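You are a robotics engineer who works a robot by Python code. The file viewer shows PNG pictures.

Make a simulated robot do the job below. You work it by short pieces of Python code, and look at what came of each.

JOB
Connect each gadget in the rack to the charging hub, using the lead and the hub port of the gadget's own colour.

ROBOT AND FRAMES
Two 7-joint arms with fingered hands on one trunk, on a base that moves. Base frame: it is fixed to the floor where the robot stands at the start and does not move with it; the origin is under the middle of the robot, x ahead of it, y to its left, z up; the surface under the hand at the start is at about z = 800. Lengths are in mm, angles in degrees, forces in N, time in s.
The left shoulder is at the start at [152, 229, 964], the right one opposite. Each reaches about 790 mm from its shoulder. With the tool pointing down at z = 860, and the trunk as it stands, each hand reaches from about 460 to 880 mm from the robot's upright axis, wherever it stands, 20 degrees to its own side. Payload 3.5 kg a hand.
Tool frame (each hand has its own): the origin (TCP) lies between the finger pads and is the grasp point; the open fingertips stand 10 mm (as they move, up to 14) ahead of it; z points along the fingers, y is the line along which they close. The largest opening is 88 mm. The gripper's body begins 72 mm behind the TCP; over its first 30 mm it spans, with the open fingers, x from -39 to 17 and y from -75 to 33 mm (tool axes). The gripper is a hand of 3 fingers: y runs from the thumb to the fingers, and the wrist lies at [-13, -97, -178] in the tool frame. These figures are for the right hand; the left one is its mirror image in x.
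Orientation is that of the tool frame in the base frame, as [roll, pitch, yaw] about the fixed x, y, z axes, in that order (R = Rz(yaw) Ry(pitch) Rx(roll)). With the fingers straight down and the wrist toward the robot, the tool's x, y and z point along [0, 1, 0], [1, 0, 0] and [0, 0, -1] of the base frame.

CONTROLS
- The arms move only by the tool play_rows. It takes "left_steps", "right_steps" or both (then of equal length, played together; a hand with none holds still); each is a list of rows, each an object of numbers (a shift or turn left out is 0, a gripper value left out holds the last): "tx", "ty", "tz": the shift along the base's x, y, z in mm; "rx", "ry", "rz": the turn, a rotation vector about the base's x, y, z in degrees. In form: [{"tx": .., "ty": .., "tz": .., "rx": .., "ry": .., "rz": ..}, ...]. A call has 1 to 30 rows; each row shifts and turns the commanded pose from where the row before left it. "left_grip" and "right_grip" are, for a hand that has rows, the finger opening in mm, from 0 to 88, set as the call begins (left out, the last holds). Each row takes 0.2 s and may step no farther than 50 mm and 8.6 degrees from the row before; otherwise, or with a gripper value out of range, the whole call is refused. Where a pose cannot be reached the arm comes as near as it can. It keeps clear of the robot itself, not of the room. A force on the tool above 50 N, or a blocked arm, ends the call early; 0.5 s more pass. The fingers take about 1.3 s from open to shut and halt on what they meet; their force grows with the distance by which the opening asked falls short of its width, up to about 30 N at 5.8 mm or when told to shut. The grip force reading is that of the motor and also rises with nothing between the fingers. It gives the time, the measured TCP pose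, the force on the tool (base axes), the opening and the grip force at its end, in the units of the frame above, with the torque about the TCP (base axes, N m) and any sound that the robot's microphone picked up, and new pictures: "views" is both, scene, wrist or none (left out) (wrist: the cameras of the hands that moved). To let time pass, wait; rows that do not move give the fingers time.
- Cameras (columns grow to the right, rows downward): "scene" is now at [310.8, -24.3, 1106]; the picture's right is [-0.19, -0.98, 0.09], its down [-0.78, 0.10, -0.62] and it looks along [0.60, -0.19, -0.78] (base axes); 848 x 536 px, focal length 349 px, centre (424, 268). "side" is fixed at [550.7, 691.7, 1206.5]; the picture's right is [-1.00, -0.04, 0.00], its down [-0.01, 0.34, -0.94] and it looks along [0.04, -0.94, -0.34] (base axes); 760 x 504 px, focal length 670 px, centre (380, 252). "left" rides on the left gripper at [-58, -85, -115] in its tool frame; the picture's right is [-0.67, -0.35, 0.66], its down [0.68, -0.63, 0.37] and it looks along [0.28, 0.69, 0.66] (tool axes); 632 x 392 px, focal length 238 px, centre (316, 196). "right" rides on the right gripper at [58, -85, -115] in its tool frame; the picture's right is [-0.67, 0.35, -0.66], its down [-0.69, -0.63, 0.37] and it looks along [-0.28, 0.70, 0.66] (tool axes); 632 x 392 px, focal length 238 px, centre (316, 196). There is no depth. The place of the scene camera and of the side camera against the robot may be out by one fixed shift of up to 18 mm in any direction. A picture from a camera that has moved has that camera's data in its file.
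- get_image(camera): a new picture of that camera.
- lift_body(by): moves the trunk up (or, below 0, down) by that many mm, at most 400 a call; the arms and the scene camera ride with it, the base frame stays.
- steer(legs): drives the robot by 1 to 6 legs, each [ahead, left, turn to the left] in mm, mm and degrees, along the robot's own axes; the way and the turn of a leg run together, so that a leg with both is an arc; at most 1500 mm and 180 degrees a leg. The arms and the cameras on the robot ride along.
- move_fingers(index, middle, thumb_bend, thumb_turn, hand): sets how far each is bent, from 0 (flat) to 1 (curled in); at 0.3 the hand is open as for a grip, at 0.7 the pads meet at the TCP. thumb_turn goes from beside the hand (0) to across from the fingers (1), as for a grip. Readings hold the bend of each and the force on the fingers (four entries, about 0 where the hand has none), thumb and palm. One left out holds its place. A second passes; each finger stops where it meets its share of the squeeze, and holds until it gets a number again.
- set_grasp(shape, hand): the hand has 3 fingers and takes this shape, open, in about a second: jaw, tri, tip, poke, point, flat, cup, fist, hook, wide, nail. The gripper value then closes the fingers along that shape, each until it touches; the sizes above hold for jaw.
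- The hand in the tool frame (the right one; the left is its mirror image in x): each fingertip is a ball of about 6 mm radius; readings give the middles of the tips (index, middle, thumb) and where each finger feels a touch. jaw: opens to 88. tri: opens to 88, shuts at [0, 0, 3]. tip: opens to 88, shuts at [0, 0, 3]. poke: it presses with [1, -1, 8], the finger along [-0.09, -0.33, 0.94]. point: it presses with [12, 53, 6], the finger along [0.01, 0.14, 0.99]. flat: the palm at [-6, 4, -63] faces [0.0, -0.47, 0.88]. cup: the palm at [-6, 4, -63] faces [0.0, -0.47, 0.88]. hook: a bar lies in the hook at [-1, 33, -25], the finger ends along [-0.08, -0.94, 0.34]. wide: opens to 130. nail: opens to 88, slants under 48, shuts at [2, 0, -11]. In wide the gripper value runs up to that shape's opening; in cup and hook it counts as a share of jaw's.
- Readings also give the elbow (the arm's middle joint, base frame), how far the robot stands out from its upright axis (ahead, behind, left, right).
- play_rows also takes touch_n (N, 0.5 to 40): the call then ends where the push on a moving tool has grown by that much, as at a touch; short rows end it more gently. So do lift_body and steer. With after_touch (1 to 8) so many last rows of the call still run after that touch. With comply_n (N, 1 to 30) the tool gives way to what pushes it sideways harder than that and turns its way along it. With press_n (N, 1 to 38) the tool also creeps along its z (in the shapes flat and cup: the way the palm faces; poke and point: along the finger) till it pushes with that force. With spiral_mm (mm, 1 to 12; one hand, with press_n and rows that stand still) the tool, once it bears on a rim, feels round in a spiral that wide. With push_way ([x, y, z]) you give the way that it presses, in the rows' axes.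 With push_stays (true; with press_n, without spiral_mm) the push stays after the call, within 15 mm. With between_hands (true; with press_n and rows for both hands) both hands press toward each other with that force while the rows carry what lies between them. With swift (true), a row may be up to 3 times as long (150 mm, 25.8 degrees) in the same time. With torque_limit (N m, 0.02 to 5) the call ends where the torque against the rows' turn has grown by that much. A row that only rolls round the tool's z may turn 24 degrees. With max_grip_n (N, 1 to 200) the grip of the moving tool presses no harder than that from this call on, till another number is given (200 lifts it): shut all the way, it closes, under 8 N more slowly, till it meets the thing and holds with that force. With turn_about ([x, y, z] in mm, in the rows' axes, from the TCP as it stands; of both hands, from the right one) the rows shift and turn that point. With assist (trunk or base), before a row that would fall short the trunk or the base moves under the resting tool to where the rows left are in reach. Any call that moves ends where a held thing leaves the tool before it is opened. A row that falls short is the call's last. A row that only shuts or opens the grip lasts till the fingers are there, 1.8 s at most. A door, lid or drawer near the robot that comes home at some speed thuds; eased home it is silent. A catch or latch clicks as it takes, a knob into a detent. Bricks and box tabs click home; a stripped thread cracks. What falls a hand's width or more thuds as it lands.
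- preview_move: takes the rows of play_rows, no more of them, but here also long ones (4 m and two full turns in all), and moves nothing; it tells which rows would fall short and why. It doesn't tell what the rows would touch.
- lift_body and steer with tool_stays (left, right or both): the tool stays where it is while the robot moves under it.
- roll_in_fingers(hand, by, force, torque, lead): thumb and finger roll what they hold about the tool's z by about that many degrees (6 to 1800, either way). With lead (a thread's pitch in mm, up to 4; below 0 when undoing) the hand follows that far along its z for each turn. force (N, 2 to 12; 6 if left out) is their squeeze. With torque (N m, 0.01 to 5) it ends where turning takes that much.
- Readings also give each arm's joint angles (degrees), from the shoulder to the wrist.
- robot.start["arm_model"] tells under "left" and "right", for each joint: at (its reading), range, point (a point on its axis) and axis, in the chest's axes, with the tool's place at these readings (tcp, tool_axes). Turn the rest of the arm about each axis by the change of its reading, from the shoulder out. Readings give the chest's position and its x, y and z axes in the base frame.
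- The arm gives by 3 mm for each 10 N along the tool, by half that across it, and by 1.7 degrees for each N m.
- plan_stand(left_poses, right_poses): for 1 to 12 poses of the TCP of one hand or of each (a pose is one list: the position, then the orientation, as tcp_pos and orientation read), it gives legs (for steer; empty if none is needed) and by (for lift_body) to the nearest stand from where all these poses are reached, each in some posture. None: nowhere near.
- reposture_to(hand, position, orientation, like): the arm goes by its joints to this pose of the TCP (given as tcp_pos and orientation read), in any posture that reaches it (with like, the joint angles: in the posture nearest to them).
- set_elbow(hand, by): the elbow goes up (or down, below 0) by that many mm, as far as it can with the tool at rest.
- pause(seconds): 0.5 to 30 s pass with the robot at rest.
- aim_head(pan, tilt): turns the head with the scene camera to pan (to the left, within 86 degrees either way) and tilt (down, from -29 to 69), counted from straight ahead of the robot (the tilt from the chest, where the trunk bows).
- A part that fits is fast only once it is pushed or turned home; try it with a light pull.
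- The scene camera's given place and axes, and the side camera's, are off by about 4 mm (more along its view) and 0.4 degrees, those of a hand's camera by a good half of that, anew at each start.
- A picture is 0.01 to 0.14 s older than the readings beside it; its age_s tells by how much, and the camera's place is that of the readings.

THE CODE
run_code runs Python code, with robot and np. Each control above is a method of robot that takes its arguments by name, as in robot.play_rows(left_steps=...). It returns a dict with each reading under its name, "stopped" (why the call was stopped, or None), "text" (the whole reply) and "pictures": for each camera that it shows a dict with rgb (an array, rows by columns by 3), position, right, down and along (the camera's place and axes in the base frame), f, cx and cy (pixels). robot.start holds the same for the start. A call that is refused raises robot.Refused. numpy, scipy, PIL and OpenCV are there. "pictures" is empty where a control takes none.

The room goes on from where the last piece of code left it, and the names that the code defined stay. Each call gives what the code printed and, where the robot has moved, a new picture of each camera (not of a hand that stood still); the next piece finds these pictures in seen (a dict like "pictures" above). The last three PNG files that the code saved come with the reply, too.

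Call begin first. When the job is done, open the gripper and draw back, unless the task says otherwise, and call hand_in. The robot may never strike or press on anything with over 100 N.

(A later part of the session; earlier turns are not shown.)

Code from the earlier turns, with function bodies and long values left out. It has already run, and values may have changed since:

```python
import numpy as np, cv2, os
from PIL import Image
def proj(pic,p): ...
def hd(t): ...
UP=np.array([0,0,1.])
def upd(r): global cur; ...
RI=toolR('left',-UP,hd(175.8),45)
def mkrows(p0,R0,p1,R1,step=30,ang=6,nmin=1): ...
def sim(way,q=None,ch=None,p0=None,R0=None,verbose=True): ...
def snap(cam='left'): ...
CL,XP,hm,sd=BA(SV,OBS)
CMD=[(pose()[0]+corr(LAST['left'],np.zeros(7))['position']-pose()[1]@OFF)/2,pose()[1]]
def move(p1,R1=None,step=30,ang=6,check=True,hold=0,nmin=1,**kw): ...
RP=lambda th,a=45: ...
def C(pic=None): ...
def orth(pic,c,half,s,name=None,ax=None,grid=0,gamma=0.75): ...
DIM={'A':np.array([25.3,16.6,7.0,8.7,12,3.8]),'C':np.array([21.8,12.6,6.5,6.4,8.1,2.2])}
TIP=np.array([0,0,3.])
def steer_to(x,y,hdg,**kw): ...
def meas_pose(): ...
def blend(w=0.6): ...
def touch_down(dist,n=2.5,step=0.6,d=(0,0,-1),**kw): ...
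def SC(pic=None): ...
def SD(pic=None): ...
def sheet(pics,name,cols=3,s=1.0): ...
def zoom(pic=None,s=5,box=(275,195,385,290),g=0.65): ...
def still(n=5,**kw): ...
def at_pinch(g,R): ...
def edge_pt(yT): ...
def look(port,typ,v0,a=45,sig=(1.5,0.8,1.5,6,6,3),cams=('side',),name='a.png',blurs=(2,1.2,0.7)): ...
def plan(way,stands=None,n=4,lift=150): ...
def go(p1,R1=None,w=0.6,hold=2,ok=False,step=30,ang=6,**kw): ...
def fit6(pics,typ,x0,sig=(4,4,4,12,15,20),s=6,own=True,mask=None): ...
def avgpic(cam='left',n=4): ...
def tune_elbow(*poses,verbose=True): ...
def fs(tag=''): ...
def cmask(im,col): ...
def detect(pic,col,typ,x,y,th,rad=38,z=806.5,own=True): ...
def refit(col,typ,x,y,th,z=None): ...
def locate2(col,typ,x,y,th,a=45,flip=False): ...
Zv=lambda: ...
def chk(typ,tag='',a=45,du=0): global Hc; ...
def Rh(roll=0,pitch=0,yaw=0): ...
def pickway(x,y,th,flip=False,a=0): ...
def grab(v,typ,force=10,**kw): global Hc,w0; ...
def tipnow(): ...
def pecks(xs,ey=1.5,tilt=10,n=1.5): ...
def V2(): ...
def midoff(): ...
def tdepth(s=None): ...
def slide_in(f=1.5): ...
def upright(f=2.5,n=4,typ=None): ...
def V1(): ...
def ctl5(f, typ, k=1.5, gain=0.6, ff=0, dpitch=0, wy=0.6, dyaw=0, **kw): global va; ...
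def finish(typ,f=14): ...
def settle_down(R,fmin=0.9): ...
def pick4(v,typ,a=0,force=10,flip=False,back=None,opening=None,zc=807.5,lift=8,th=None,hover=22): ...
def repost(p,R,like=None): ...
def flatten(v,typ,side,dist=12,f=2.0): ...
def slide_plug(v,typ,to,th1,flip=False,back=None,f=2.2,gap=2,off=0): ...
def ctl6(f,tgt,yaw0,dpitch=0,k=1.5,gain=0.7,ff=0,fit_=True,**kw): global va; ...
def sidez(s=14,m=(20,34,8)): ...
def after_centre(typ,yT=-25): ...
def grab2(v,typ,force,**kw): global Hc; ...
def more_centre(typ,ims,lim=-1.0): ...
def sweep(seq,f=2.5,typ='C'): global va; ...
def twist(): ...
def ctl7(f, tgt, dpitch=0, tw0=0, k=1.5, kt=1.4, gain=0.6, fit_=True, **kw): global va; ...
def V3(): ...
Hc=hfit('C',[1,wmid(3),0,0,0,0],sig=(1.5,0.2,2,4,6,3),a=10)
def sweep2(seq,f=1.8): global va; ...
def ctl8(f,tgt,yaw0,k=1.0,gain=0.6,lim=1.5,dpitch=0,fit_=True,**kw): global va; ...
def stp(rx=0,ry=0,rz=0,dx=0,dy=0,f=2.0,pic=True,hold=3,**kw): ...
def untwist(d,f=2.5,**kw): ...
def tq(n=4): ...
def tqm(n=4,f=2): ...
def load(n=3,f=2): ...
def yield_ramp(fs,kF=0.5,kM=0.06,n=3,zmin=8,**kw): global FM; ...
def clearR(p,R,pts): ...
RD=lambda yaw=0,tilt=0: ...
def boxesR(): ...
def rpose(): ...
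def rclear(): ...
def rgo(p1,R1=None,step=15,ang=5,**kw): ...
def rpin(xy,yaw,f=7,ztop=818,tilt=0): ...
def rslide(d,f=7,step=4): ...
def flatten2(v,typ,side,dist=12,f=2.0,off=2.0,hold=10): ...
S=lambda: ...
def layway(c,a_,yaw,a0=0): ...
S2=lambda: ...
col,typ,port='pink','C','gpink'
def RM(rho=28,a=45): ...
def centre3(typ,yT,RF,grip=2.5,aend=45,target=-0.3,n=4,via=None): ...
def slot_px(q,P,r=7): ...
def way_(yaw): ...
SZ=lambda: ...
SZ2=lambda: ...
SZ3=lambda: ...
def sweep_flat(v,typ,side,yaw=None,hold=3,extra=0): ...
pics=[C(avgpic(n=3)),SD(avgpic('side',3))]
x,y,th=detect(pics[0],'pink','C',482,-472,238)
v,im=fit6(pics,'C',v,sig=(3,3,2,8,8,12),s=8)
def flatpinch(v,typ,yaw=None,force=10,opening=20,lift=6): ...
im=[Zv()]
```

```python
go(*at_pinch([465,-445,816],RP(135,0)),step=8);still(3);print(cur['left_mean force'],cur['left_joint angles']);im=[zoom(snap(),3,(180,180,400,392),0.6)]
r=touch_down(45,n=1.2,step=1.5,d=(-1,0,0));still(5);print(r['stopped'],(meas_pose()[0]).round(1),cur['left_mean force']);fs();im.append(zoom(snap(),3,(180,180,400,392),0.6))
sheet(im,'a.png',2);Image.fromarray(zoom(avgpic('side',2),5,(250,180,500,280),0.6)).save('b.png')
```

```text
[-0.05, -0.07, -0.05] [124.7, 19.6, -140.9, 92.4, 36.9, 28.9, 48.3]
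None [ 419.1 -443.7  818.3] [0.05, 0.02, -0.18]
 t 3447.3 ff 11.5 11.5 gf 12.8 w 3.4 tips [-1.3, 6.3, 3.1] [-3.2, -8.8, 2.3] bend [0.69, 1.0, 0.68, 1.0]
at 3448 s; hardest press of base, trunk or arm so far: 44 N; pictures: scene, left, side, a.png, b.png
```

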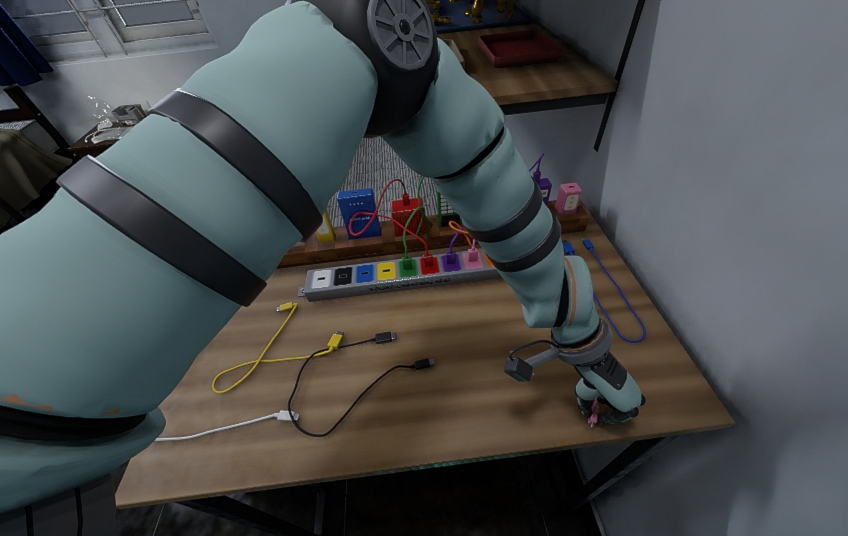

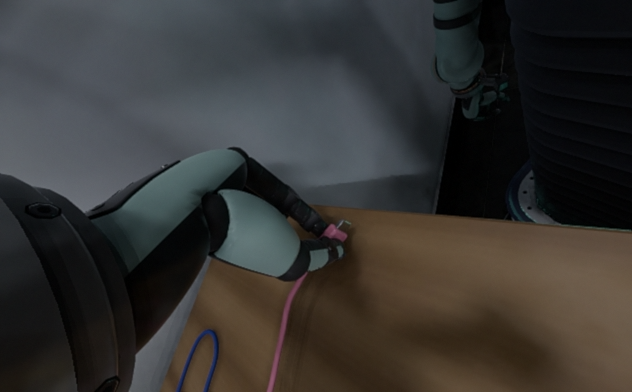

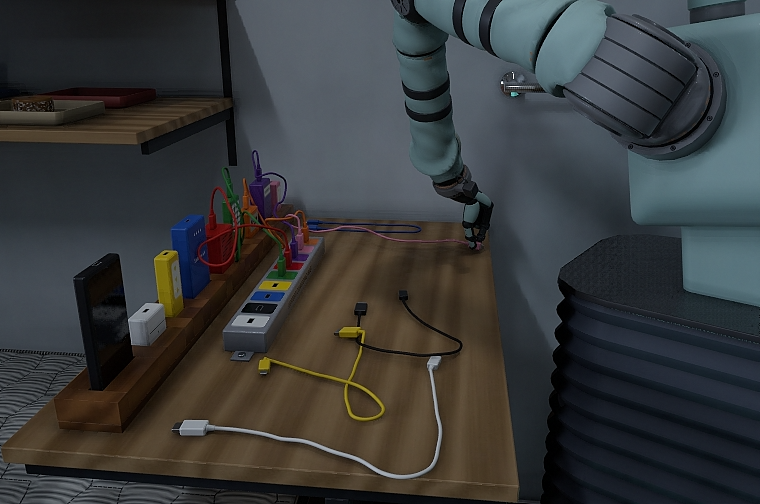

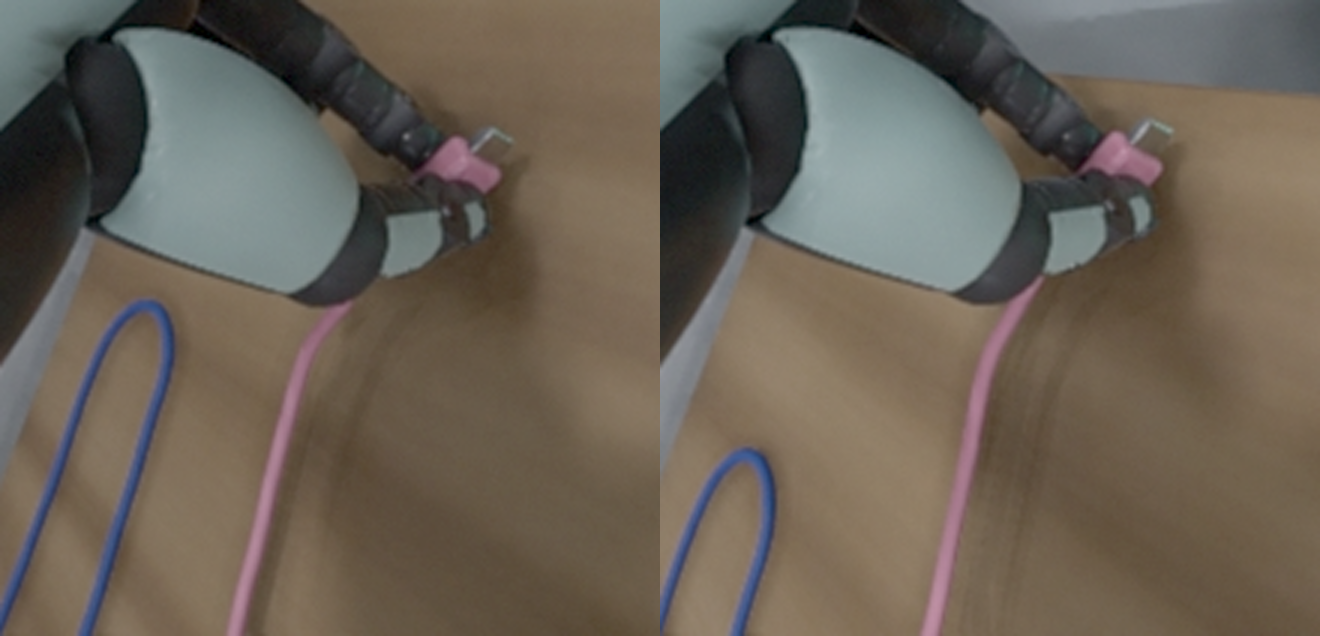

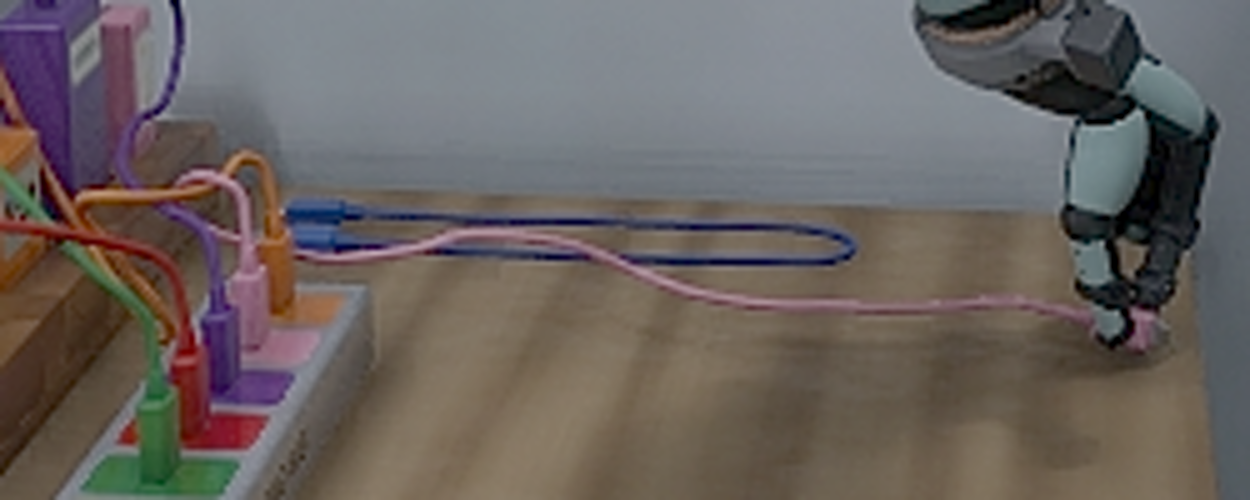

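```python
go(*at_pinch([422,-432,816],RP(112,0)),step=6);upd(robot.pause(seconds=6));im=[zoom(snap(),3,(180,180,400,392),0.6)];fs()
go(*at_pinch([455,-470,818],RP(160,0)),step=8)
go(*at_pinch([470,-485,815],RP(180,0)),step=8);print(cur['left_joint angles']);im.append(zoom(snap(),3,(180,180,400,392),0.6))
r=touch_down(12,n=1.5,step=0.8);print(r['stopped'],(meas_pose()[0]+CMD[1]@TIP).round(1))
blend(1.0);move(CMD[0]+[0,0,2],step=1,hold=4,check=False,left_grip=26,max_grip_n=200,views='wrist');im.append(zoom(snap(),3,(180,180,400,392),0.6))
go(CMD[0]+[0,0,25],step=6)
go(*at_pinch([512,-481,855],RP(185,0)),step=10);print(cur['left_joint angles'])
sheet(im,'a.png',3)
Image.fromarray(zoom(avgpic('side',2),5,(250,180,500,280),0.6)).save('b.png')
```

```text
t 3454.8 ff 12.2 12.4 gf 12.1 w 3.6 tips [-1.4, 5.3, 2.9] [-2.0, -9.2, 1.8] bend [0.7, 1.0, 0.67, 1.0]
[111.2, 28.1, -116.4, 99.6, 53.2, -27.7, 83.5]
stopped in row 13 (left hand): the force on the tool changed by as much as was asked; the commanded pose now lies on the row's line, as far along as the tool got [ 470.1 -485.   808.2]
[118.7, 32.0, -121.1, 99.4, 63.2, -21.7, 77.8]
at 3466 s; hardest press of base, trunk or arm so far: 44 N; pictures: scene, left, side, a.png, b.png
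```

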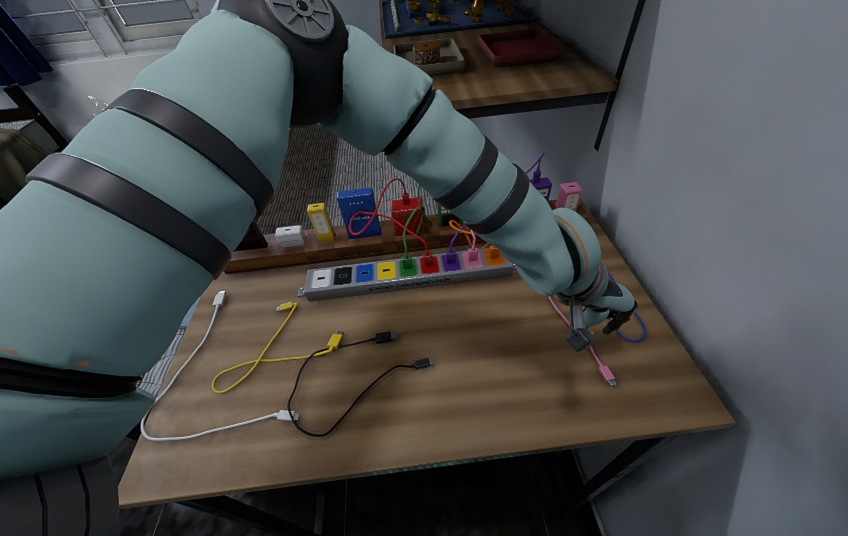

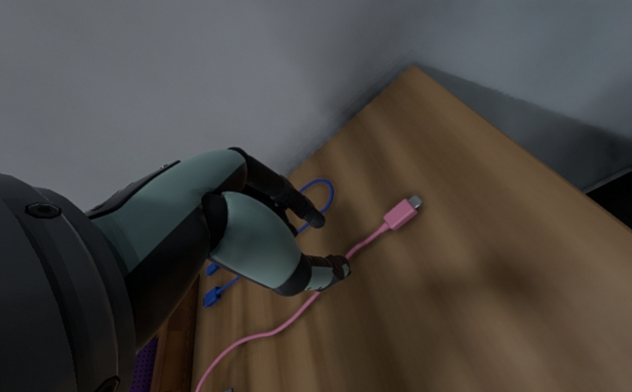

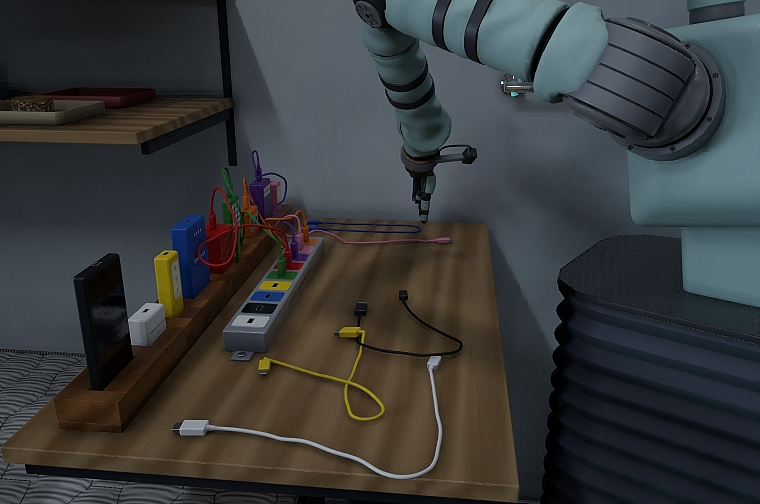

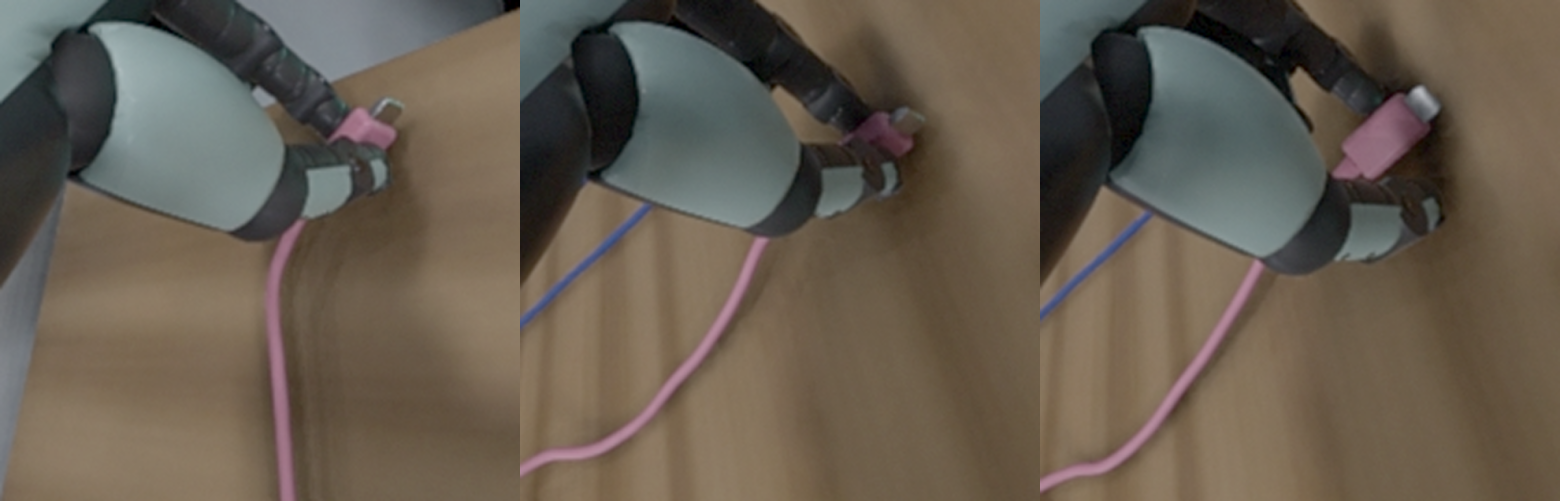

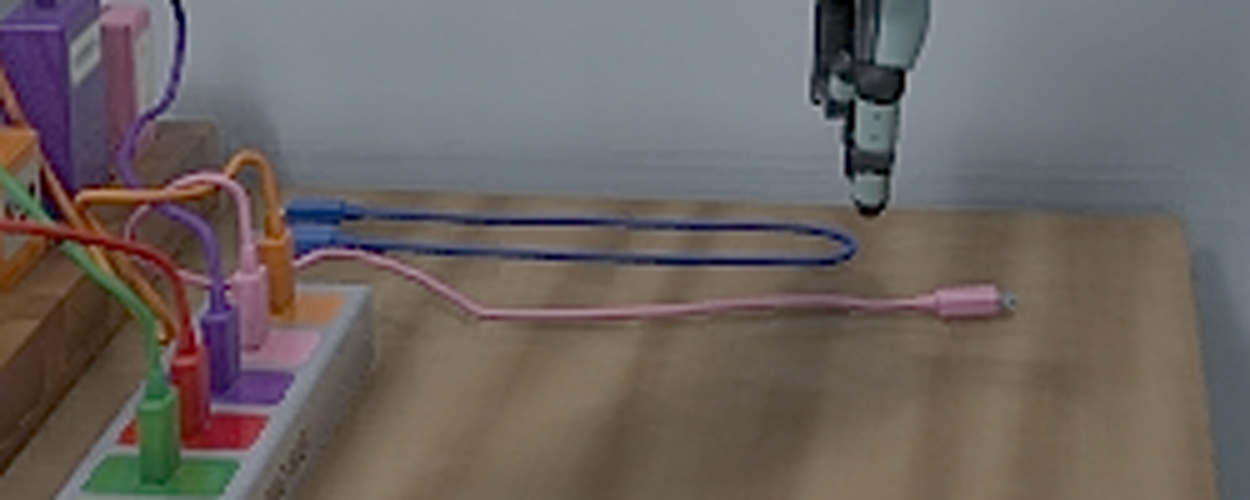

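```python
tune_elbow()
v,im=refit('pink','C',458,-488,185);sheet(im,'a.png',3);vC=v.copy()
gb=np.array([568,-548.5,807.0])
w=pickway(v[0],v[1],v[3])+[at_pinch(gb+[0,0,10],RP(177,0)),at_pinch(gb,RP(177,22)),at_pinch(gb,RP(177,45)),at_pinch([600,-545,870],RP(177,10)),at_pinch([700,-560,940],RI),at_pinch(XP[port]+[0,0,40],RI),at_pinch(XP[port]+[0,0,20],Rh(10,0,0)),at_pinch(XP[port]+[0,0,15],Rh(-5,20,0))]
plan(w,stands=['here']+[(x,y,h) for x in (80,100,120) for y in (-150,-170,-190) for h in (-42,-50,-58)],n=6)
```

```text
elbow: q3 -80 score 60 dz -142 [ 86  38 -80 100  74 -58  55] 1089
detect 0.91 [ 461.5 -494.9] 185
fit6 [ 461.55 -494.66  804.69  181.58   -5.14    3.45] sd [0.09 0.26 0.41 0.46 0.7  0.74] shifts [ 0.01 -0.3   0.77  0.15  1.86 -1.1 ]
   (32, (120, -190, -50), array([ 52.,  45., -45., 121.,  71., -89.,  59.]), array([ 74.,  47., -50.,  56.,  82., -52., -15.]))
   (31, (100, -190, -50), array([ 52.,  48., -45., 119.,  72., -85.,  56.]), array([ 76.,  45., -50.,  48.,  87., -51., -23.]))
   (31, (120, -150, -58), array([ 52.,  52., -45., 120.,  70., -86.,  63.]), array([ 72.,  55., -52.,  58.,  83., -49., -11.]))
   (31, (120, -170, -50), array([ 53.,  42., -45., 116.,  71., -89.,  58.]), array([ 76.,  42., -49.,  49.,  82., -52., -18.]))
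   (30, (120, -170, -58), array([ 50.,  55., -45., 124.,  70., -85.,  65.]), array([ 70.,  59., -53.,  64.,  83., -49.,  -8.]))
   (28, (100, -150, -58), array([ 52.,  55., -45., 118.,  71., -81.,  60.]), array([ 73.,  53., -52.,  50.,  88., -49., -20.]))
at 3468 s; hardest press of base, trunk or arm so far: 44 N; pictures: scene, side, a.png
```

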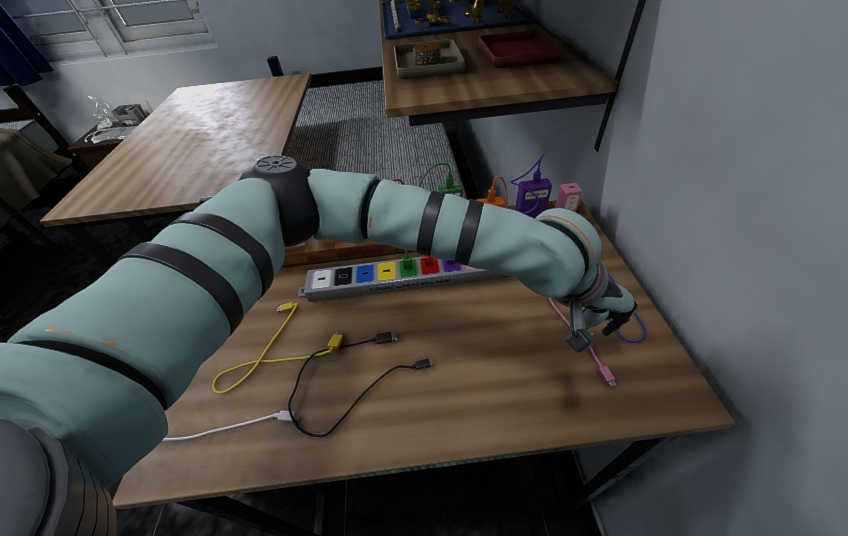

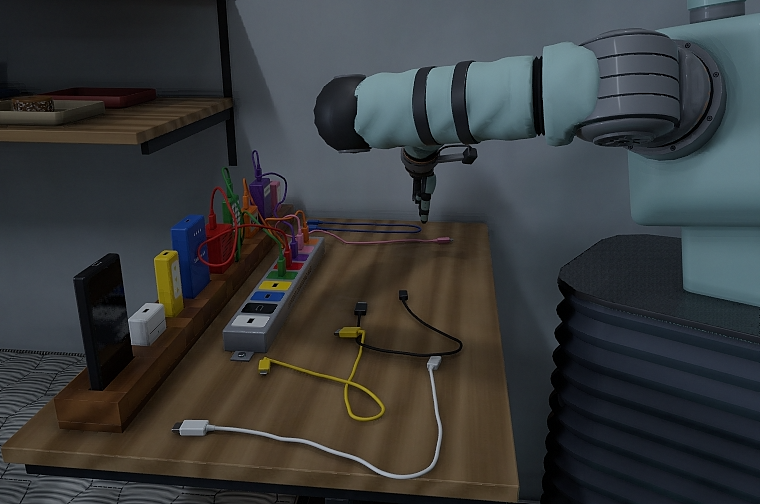

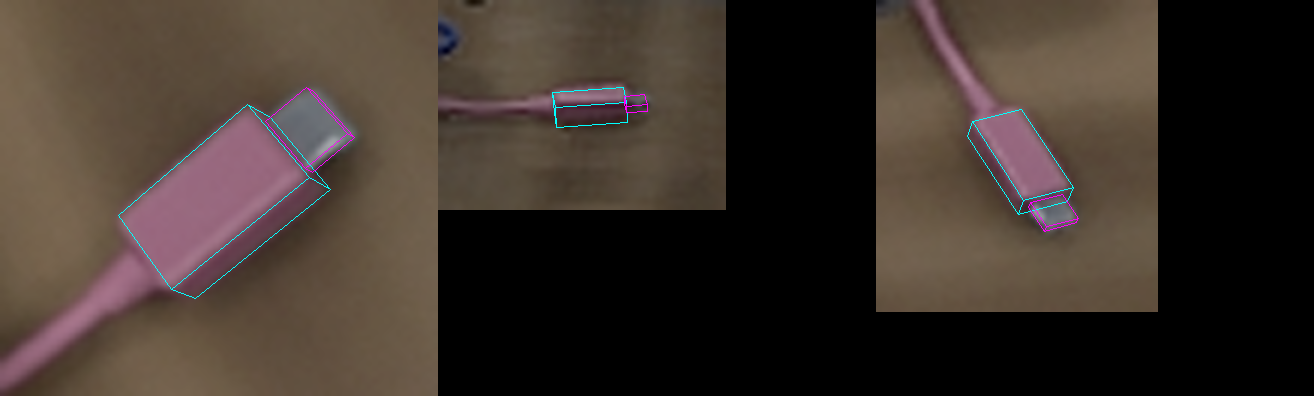

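```python
go(*at_pinch([560,-490,880],RP(185,0)),step=12)
steer_to(120,-182,-52,tool_stays='left')
upd(robot.aim_head(pan=12,tilt=45))
go(*at_pinch([610,-545,850],RP(177,0)),step=12);tune_elbow();still(2)
q=C(avgpic(n=3));a=orth(q,[570,-548,802],(50,30),8,grid=10)
def cable_line(q,col,xs,y0,z=801.8):
    out=[]
    for x in xs:
        ys=np.arange(y0-10,y0+10,0.1);P=np.c_[np.full_like(ys,x),ys,np.full_like(ys,z)];uv=np.array([proj(q,p) for p in P]).astype(np.float32)
        m=cv2.remap(cmask(q['rgb'],col).astype(np.float32),uv[:,0][None],uv[:,1][None],cv2.INTER_LINEAR)[0]
        out.append(((m*ys).sum()/max(m.sum(),1e-6),m.sum()*0.1))
    return np.array(out)
print(cable_line(q,'blue',[545,555,565,575,585,595],-548).round(1));Image.fromarray(a).save('b.png')
v,im=locate2('pink','C',vC[0],vC[1],vC[3],a=0);sheet(im,'a.png',3)
```

```text
steer None [116.8, -180.2, -52.5] [555.0, 252.0, 529.0, 366.0]
elbow: q3 -70 score 60 dz -13 [ 78  60 -76  92  91 -47  23] 1096
[[-550.3    3.4]
 [-550.     3.3]
 [-550.     3.4]
 [-550.3    3.4]
 [-550.1    3.6]
 [-550.3    3.5]]
detect 0.88 [ 460.5 -495. ] 181.5810214205305
fit6 [ 460.7  -495.2   805.56  179.8    -6.63    4.49] sd [0.07 0.25 0.43 0.42 0.8  0.71] shifts [ 0.32 -0.06  0.1   0.46  0.16  0.19]
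at 3478 s; hardest press of base, trunk or arm so far: 44 N; pictures: scene, right, left, side, b.png, a.png
```

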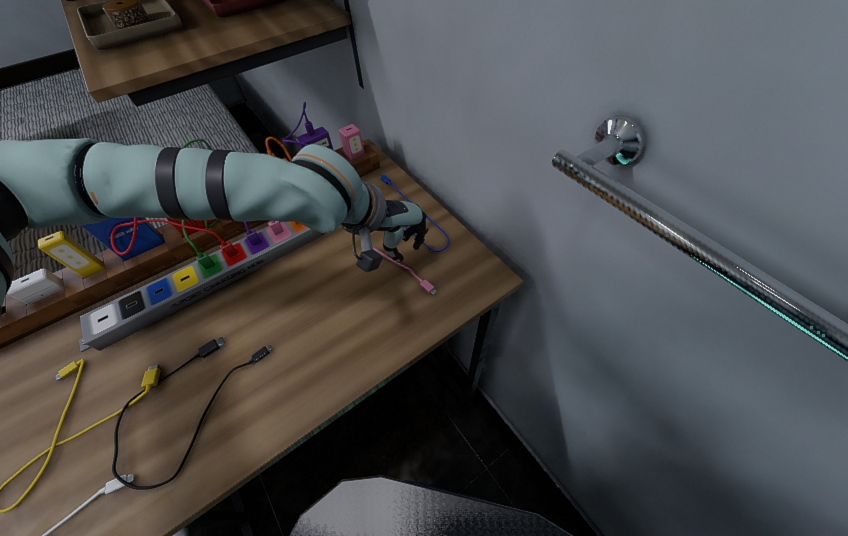

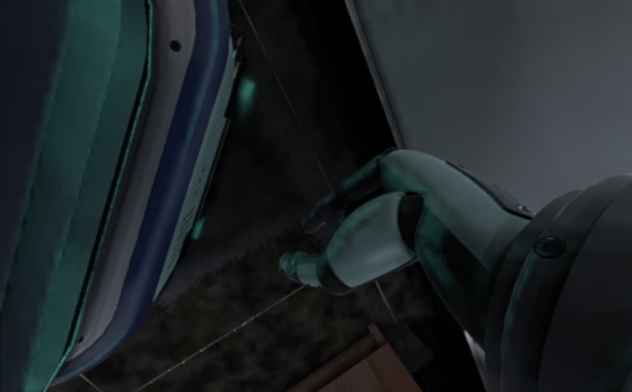

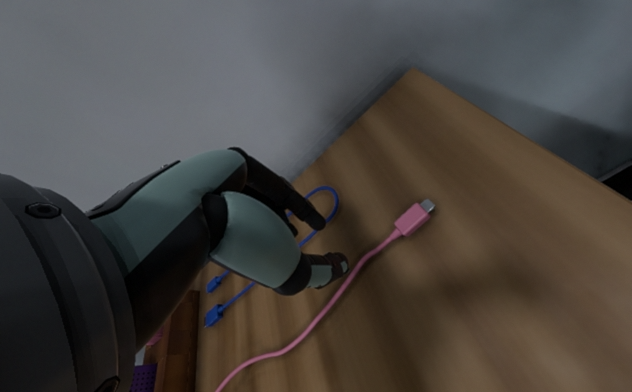

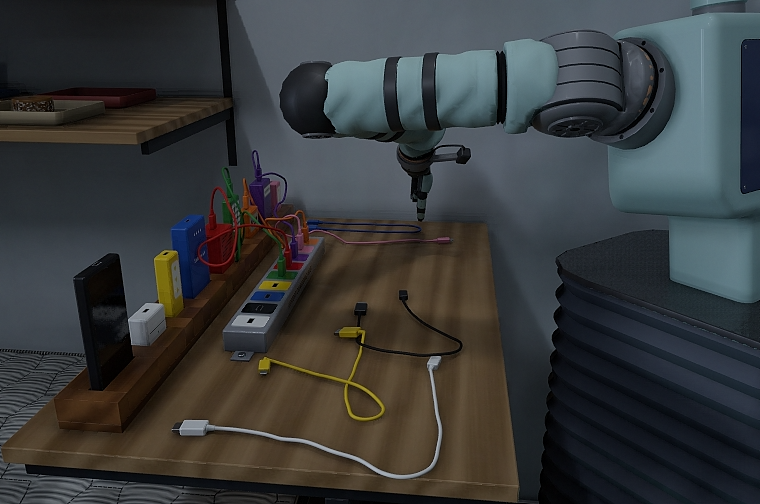

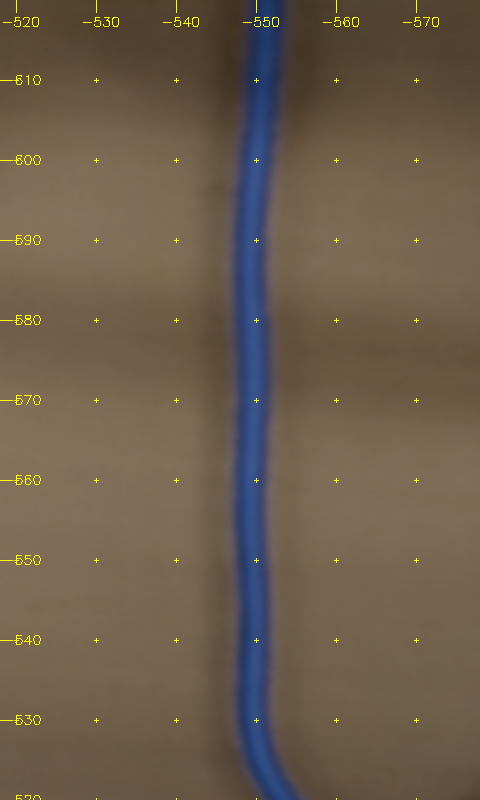

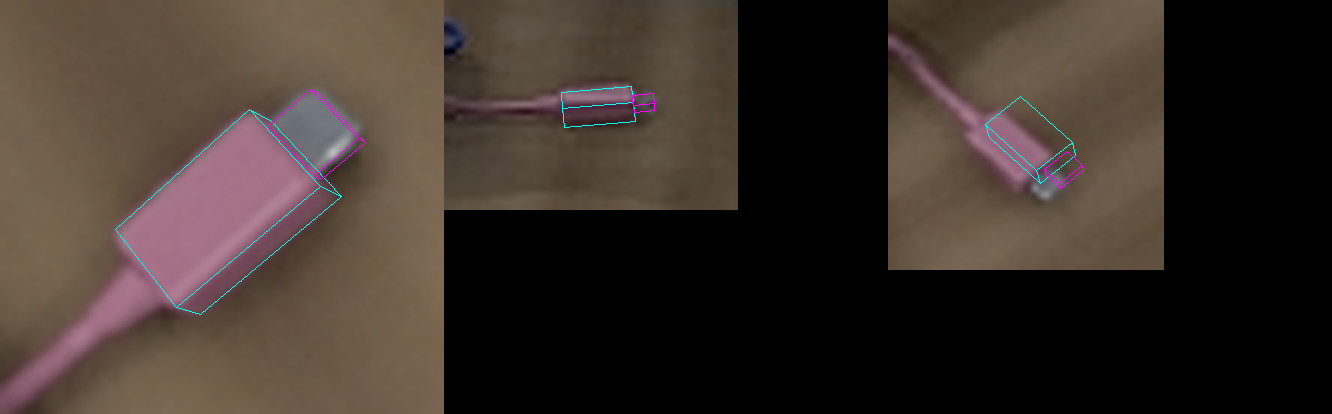

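```python
def centre4(typ,ge,th,grip=2.5,aend=45,zmin=807.3,n=4,target=-0.3):
    R0=RP(th,0);wv=R0[:,1];T=DIM[typ][2]/2;ims=[];v=Hc['v'];ge=np.array(ge,float)
    G=lambda u: ge+UP*(T-u)-wv*v[1]
    move(*at_pinch(G(v[2])+UP*6,R0),step=10,ang=6,hold=2,views='wrist');blend(0.7);v=chk(typ,'over',0);ims.append(Zv())
    move(*at_pinch(G(v[2])+UP*3,R0),step=4,hold=1,views='none')
    r=touch_down(7,n=1.5,step=0.6);gc=CMD[0]+R0@TIP;print('contact at',round(gc[2],1),(meas_pose()[0]+R0@TIP).round(1),bool(r['stopped']))
    if not r['stopped']: raise RuntimeError('no contact')
    still(5,left_grip=0,max_grip_n=grip);ims.append(Zv());v=chk(typ,'loose',0)
    need=min(target-v[2],gc[2]-zmin)
    for i in range(1,n+1):
        a=aend*i/n
        move(*at_pinch(gc-UP*(need*i/n+0.6),RP(th,a)),ang=3,step=1,hold=2,views='wrist')
        F=cur['left_mean force'][2];v=chk(typ,'a %d F %.1f z %.1f'%(a,F,(meas_pose()[0]+CMD[1]@TIP)[2]),a,0.5);ims.append(Zv())
        if F>9: print('too hard');break
    return ims
print(sim([at_pinch(gb,RP(180,0)),at_pinch(gb,RP(180,45))]))
grab(v,'C',force=7,opening=19,lift=9)
ims=centre4('C',[562,-550.2,803.5],180)
sheet(ims,'a.png',3)
```

```text
[ 568.  -548.5  810. ] q [ 75.  55. -78.  95.  74. -46.  41.] err 0.0 elb [ 640. -184. 1074.] (13.0, 'table', 'h12')
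   [ 570.12 -548.5   809.12] q [ 63.  46. -60.  61. 148. -62.  -7.] err 0.1 elb [ 619. -190. 1008.] (8.6, 'table', 'h12')
(array([ 62.86,  46.3 , -60.38,  60.64, 148.35, -62.48,  -7.44]), np.float64(0.13195173005367614), (8.6, 'table', 'h12'))
down: pinch z 807.6 [0.35, 0.02, 1.03] [1.3, 0.1, 0.0, 0.0, 0.0, 0.0]
shut t 3488.5 ff 8.0 6.5 gf 7.1 w 9.9 tips [-1.6, 8.4, 2.9] [-0.9, -12.7, 2.3] bend [0.66, 1.0, 0.64, 1.0]
lifted t 3489.6 ff 6.5 6.5 gf 6.7 w 9.9 tips [-1.6, 8.4, 2.9] [-0.9, -12.7, 2.3] bend [0.66, 1.0, 0.64, 1.0]
hand [ 1.  -1.  -2.6  5.7  0.8  1.9] [[-1.6, 8.4, 2.9], [6.9, -2.0, -48.9], [-0.9, -12.7, 2.3]]
over t 3493.0 ff 6.4 gf 6.8 w 8.6 hand [ 1.8 -0.9 -2.9  5.7 -2.2  1.8] tips [-1.6, 8.4, 2.9] [-2.6, -12.4, 1.8]
contact at 810.0 [ 562.1 -550.2  810. ] True
loose t 3497.2 ff 3.0 gf 2.2 w 8.5 hand [ 0.5 -0.9 -2.9  2.8  0.1  2.6] tips [0.9, 8.7, 3.4] [0.0, -13.2, 2.2]
a 11 F 0.3 z 809.1 t 3498.5 ff 3.2 gf 2.8 w 9.5 hand [ 0.2 -0.9 -4.   5.3 -4.5  3.6] tips [-0.7, 9.1, 3.2] [0.0, -13.2, 2.2]
a 22 F 1.2 z 808.7 t 3500.0 ff 3.3 gf 2.7 w 9.0 hand [ 0.3 -0.9 -3.8  5.8 -8.7  1.3] tips [-0.7, 9.1, 3.2] [0.0, -13.2, 2.2]
a 33 F 3.1 z 808.3 t 3501.2 ff 3.7 gf 2.3 w 9.7 hand [ 0.2 -0.9 -2.8  5.5 -9.4 -1.5] tips [-0.7, 9.1, 3.2] [0.0, -13.2, 2.2]
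a 45 F 2.7 z 808.2 t 3502.5 ff 3.3 gf 2.5 w 9.7 hand [ 0.3 -1.  -2.6  1.3 -9.3  0.1] tips [-0.7, 9.1, 3.2] [-0.6, -13.3, 2.2]
at 3503 s; hardest press of base, trunk or arm so far: 44 N; pictures: scene, left, side, a.png
```

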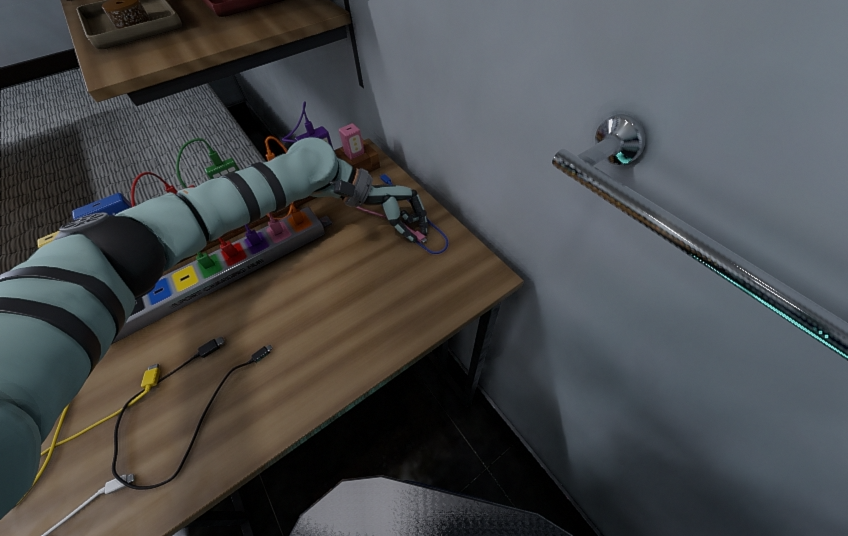

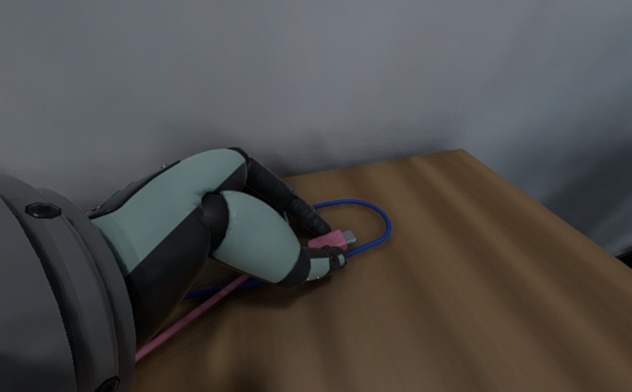

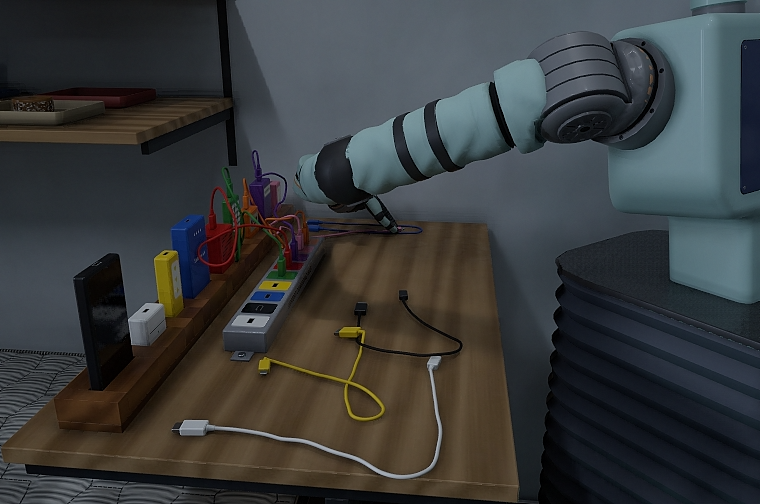

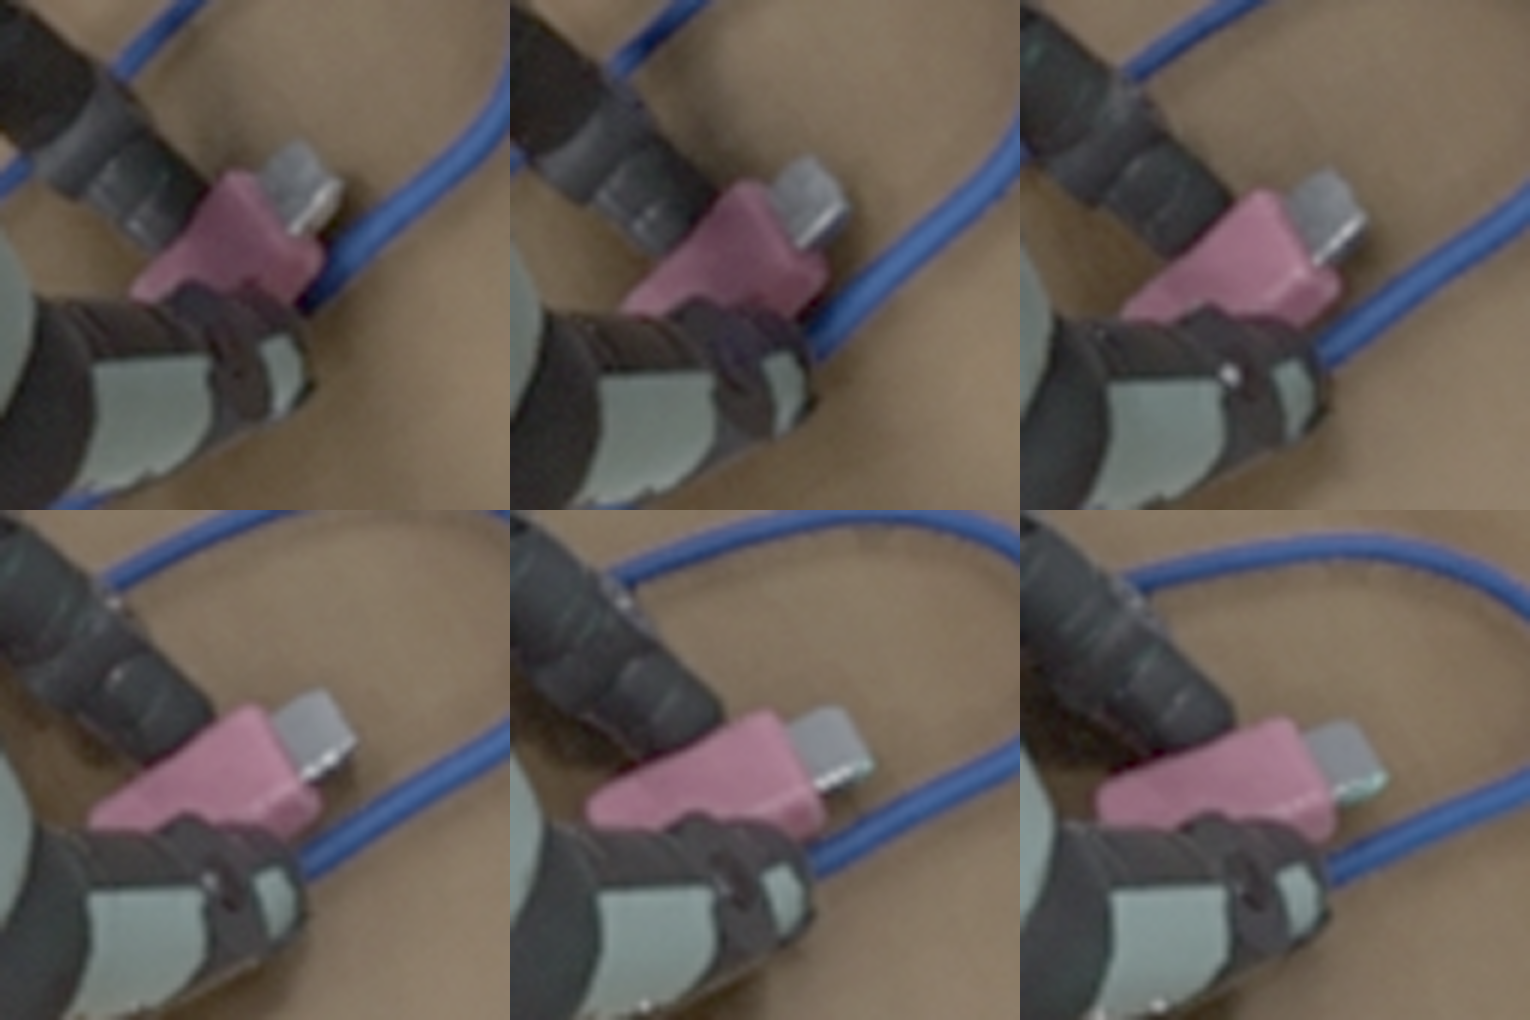

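```python
L_=look(port,'C',Hc['v'],a=45,sig=(1.5,0.8,2,6,8,4),cams=('side',),name='a.png');print(L_['o'],L_['A'].round(2),meas_pose()[0]+CMD[1]@TIP,cur['left_finger forces'])
print([k for k in cur if 'touch' in k],[cur[k] for k in cur if 'touch' in k])
```

```text
no ports seen
hand [  0.37  -0.99  -2.68   1.83 -10.36  -0.34] shift [-0.47  0.49 -1.4 ] | tip-port (x,y,z) [-263.15, 12.16, -83.01] tilt [  2.67 100.12   1.63] tool-cmd [ 0.53 -0.24  0.7 ]
[ 551.45 -550.25  806.66] [[-0.98 -0.    0.18]
 [ 0.01 -1.    0.03]
 [ 0.18  0.03  0.98]] [ 562.67 -551.94  808.18] [3.3, 0.1, 0.1, 0.0, 3.5, 0.1]
['left_touch'] [[[-1.2, 4.6, 3.3], None, [-0.6, -8.9, 3.0]]]
at 3503 s; hardest press of base, trunk or arm so far: 44 N; pictures: a.png
```

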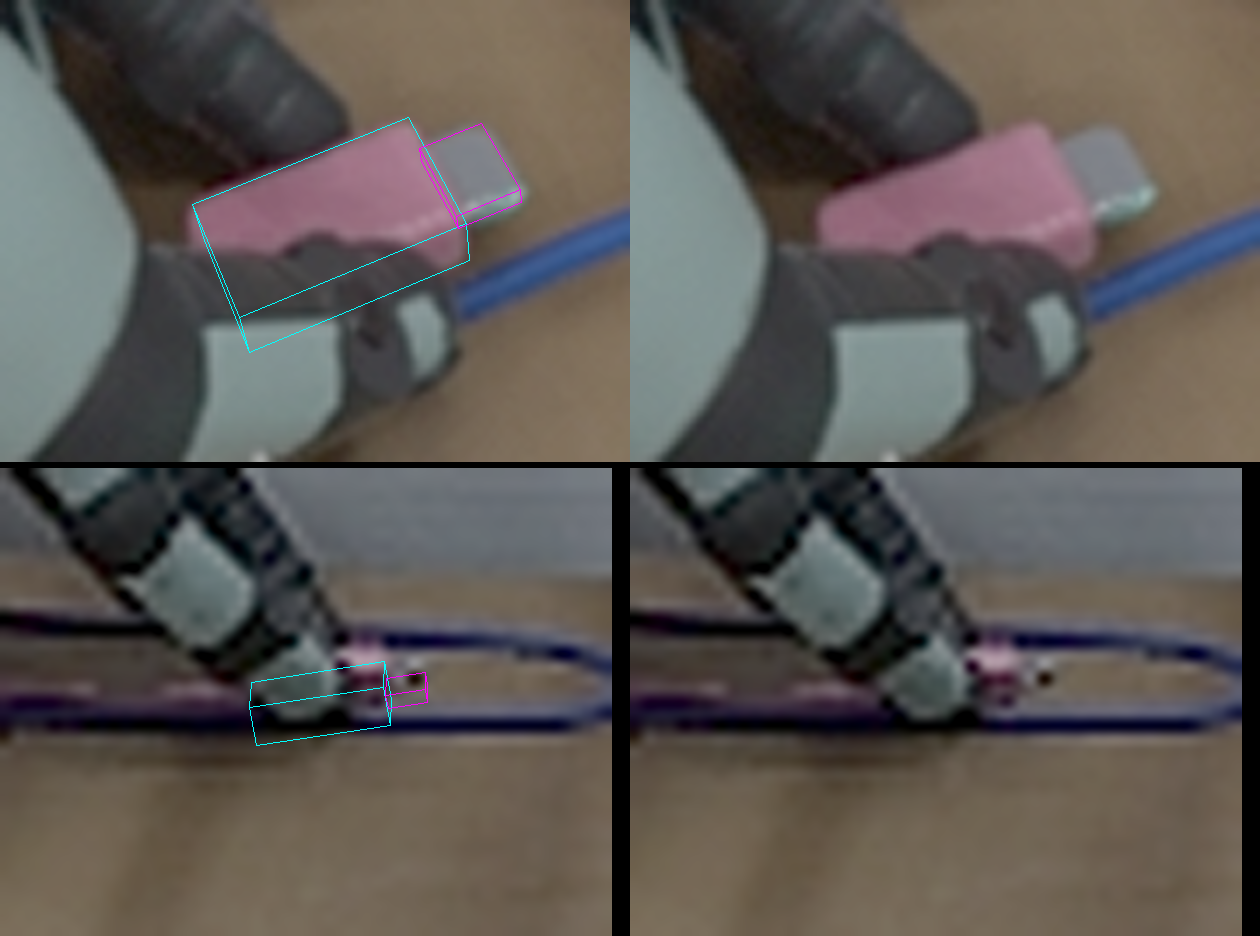

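```python
uc=RM()[1];ge=edge_pt(-358)
w=[at_pinch([566,-548,822],RP(178,40)),at_pinch([600,-490,835],RP(140,35)),at_pinch(ge+uc*25+[-15,0,0],RM(28,38)[0]),at_pinch(ge+uc*3,RM(28,40)[0]),at_pinch(ge+uc*3,RM(28,45)[0])]
print(sim(w));print(ge)
rows=[];p0,R0=CMD
for p1,R1 in w: rows+=mkrows(p0,R0,p1,R1,50,12);p0,R0=p1,R1
print(robot.preview_move(left_steps=rows)['text'][:400])
plan(w,stands=['here',(120,-190,-60),(120,-190,-66)])
```

```text
[ 567.93 -548.07  824.3 ] q [ 64.  48. -59.  66. 141. -62.  -3.] err 0.0 elb [ 625. -185. 1017.] (24.5, 'table', 'h12')
   [ 601.32 -491.11  837.46] q [  74.   38.  -59.   37.  161. -113.  -20.] err 0.0 elb [ 601. -251. 1037.] (24.5, 'table', 'h12')
   [ 658.22 -410.25  854.46] q [  81.   41.  -73.   55.  151. -145.  -23.] err 0.0 elb [ 608. -257. 1073.] (24.5, 'table', 'h12')
   [ 683.54 -411.09  834.98] q [  81.   35.  -72.   39.  146. -147.  -30.] err 0.1 elb [ 588. -280. 1057.] (10.4, 'hub', 'h10')
   [ 683.61 -411.29  834.82] q [  83.   28.  -75.   24.  149. -152.  -31.] err 0.1 elb [ 560. -309. 1054.] (8.9, 'hub', 'h10')
(array([  82.75,   27.55,  -74.57,   24.07,  149.47, -151.96,  -31.01]), np.float64(0.11501401284359562), (8.9, 'hub', 'h10'))
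[ 686.16 -409.35  830.3 ]
every row is in reach
left fingertips at the last pose, as now bent (base frame): [[676.0, -408.0, 829.0], [671.0, -447.0, 859.0], [695.0, -410.0, 840.0]]
   (36, (120, -190, -66), array([ 60.,  76., -75.,  86., -40.,  43., 136.]), array([  87.,   61., -107.,   64., -101.,  118.,   59.]))
   (33, (120, -190, -60), array([ 65.,  66., -75.,  79., -48.,  47., 139.]), array([  91.,   49., -112.,   54.,  -99.,  121.,   54.]))
at 3503 s; hardest press of base, trunk or arm so far: 44 N; pictures: scene, side
```

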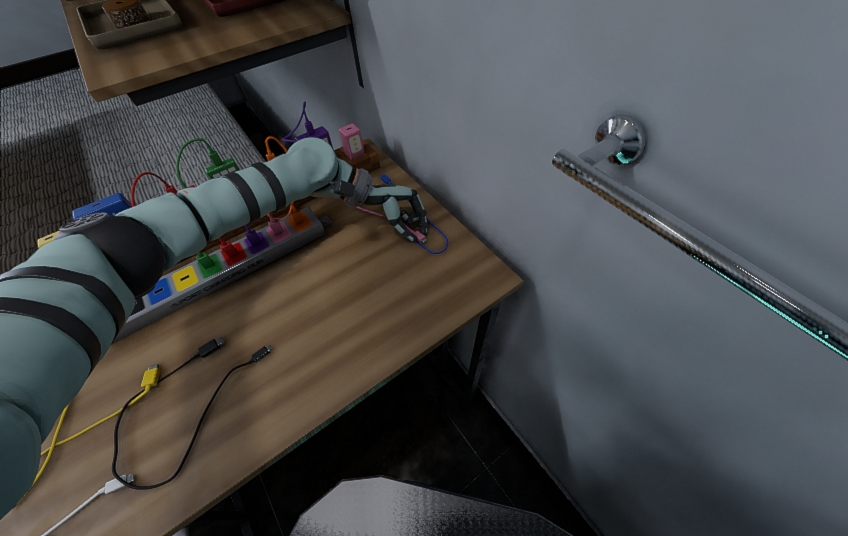

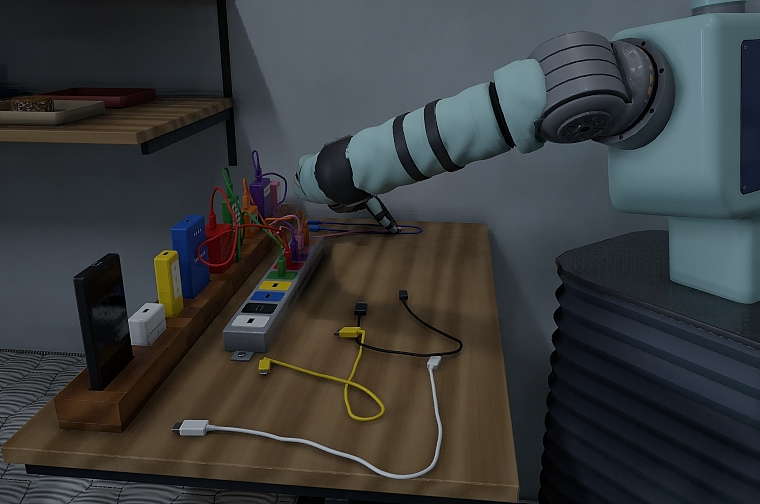

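```python
q=C(avgpic(n=4));Image.fromarray(orth(q,[535,-565,801.8],(45,45),9,grid=10)).save('a.png')
for th in (205,220):
    print(sim([at_pinch([560,-548,818],RP(182,42)),at_pinch([523,-550,816],RP(th,42)),at_pinch([523,-550,807],RP(th,42))]))
```

```text
[ 562.01 -547.93  820.23] q [ 62.  50. -59.  70. 139. -56.  -1.] err 0.0 elb [ 626. -175. 1013.] (20.1, 'table', 'h12')
   [ 524.82 -549.15  818.23] q [ 75.  60. -90.  96.  78. -10.  63.] err 0.2 elb [ 648. -160. 1080.] (18.1, 'table', 'h12')
   [ 524.82 -549.15  809.23] q [ 74.  59. -90.  95.  78.  -9.  63.] err 0.2 elb [ 647. -162. 1075.] (9.1, 'table', 'h12')
(array([ 74.31,  59.43, -89.73,  95.32,  77.66,  -8.96,  62.85]), np.float64(0.1904709255106847), (9.1, 'table', 'h12'))
   [ 562.01 -547.93  820.23] q [ 62.  50. -59.  70. 139. -56.  -1.] err 0.0 elb [ 626. -175. 1013.] (20.1, 'table', 'h12')
   [ 524.54 -548.71  818.23] q [ 53.  56. -61. 105.  45. -37. 102.] err 0.1 elb [ 632. -120. 1002.] (18.1, 'table', 'h12')
   [ 524.54 -548.71  809.23] q [ 52.  56. -61. 104.  44. -36. 102.] err 0.2 elb [ 630. -120.  996.] (9.1, 'table', 'h12')
(array([ 52.27,  55.57, -61.06, 103.86,  44.08, -35.75, 101.71]), np.float64(0.1591783883705808), (9.1, 'table', 'h12'))
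at 3503 s; hardest press of base, trunk or arm so far: 44 N; pictures: a.png
```

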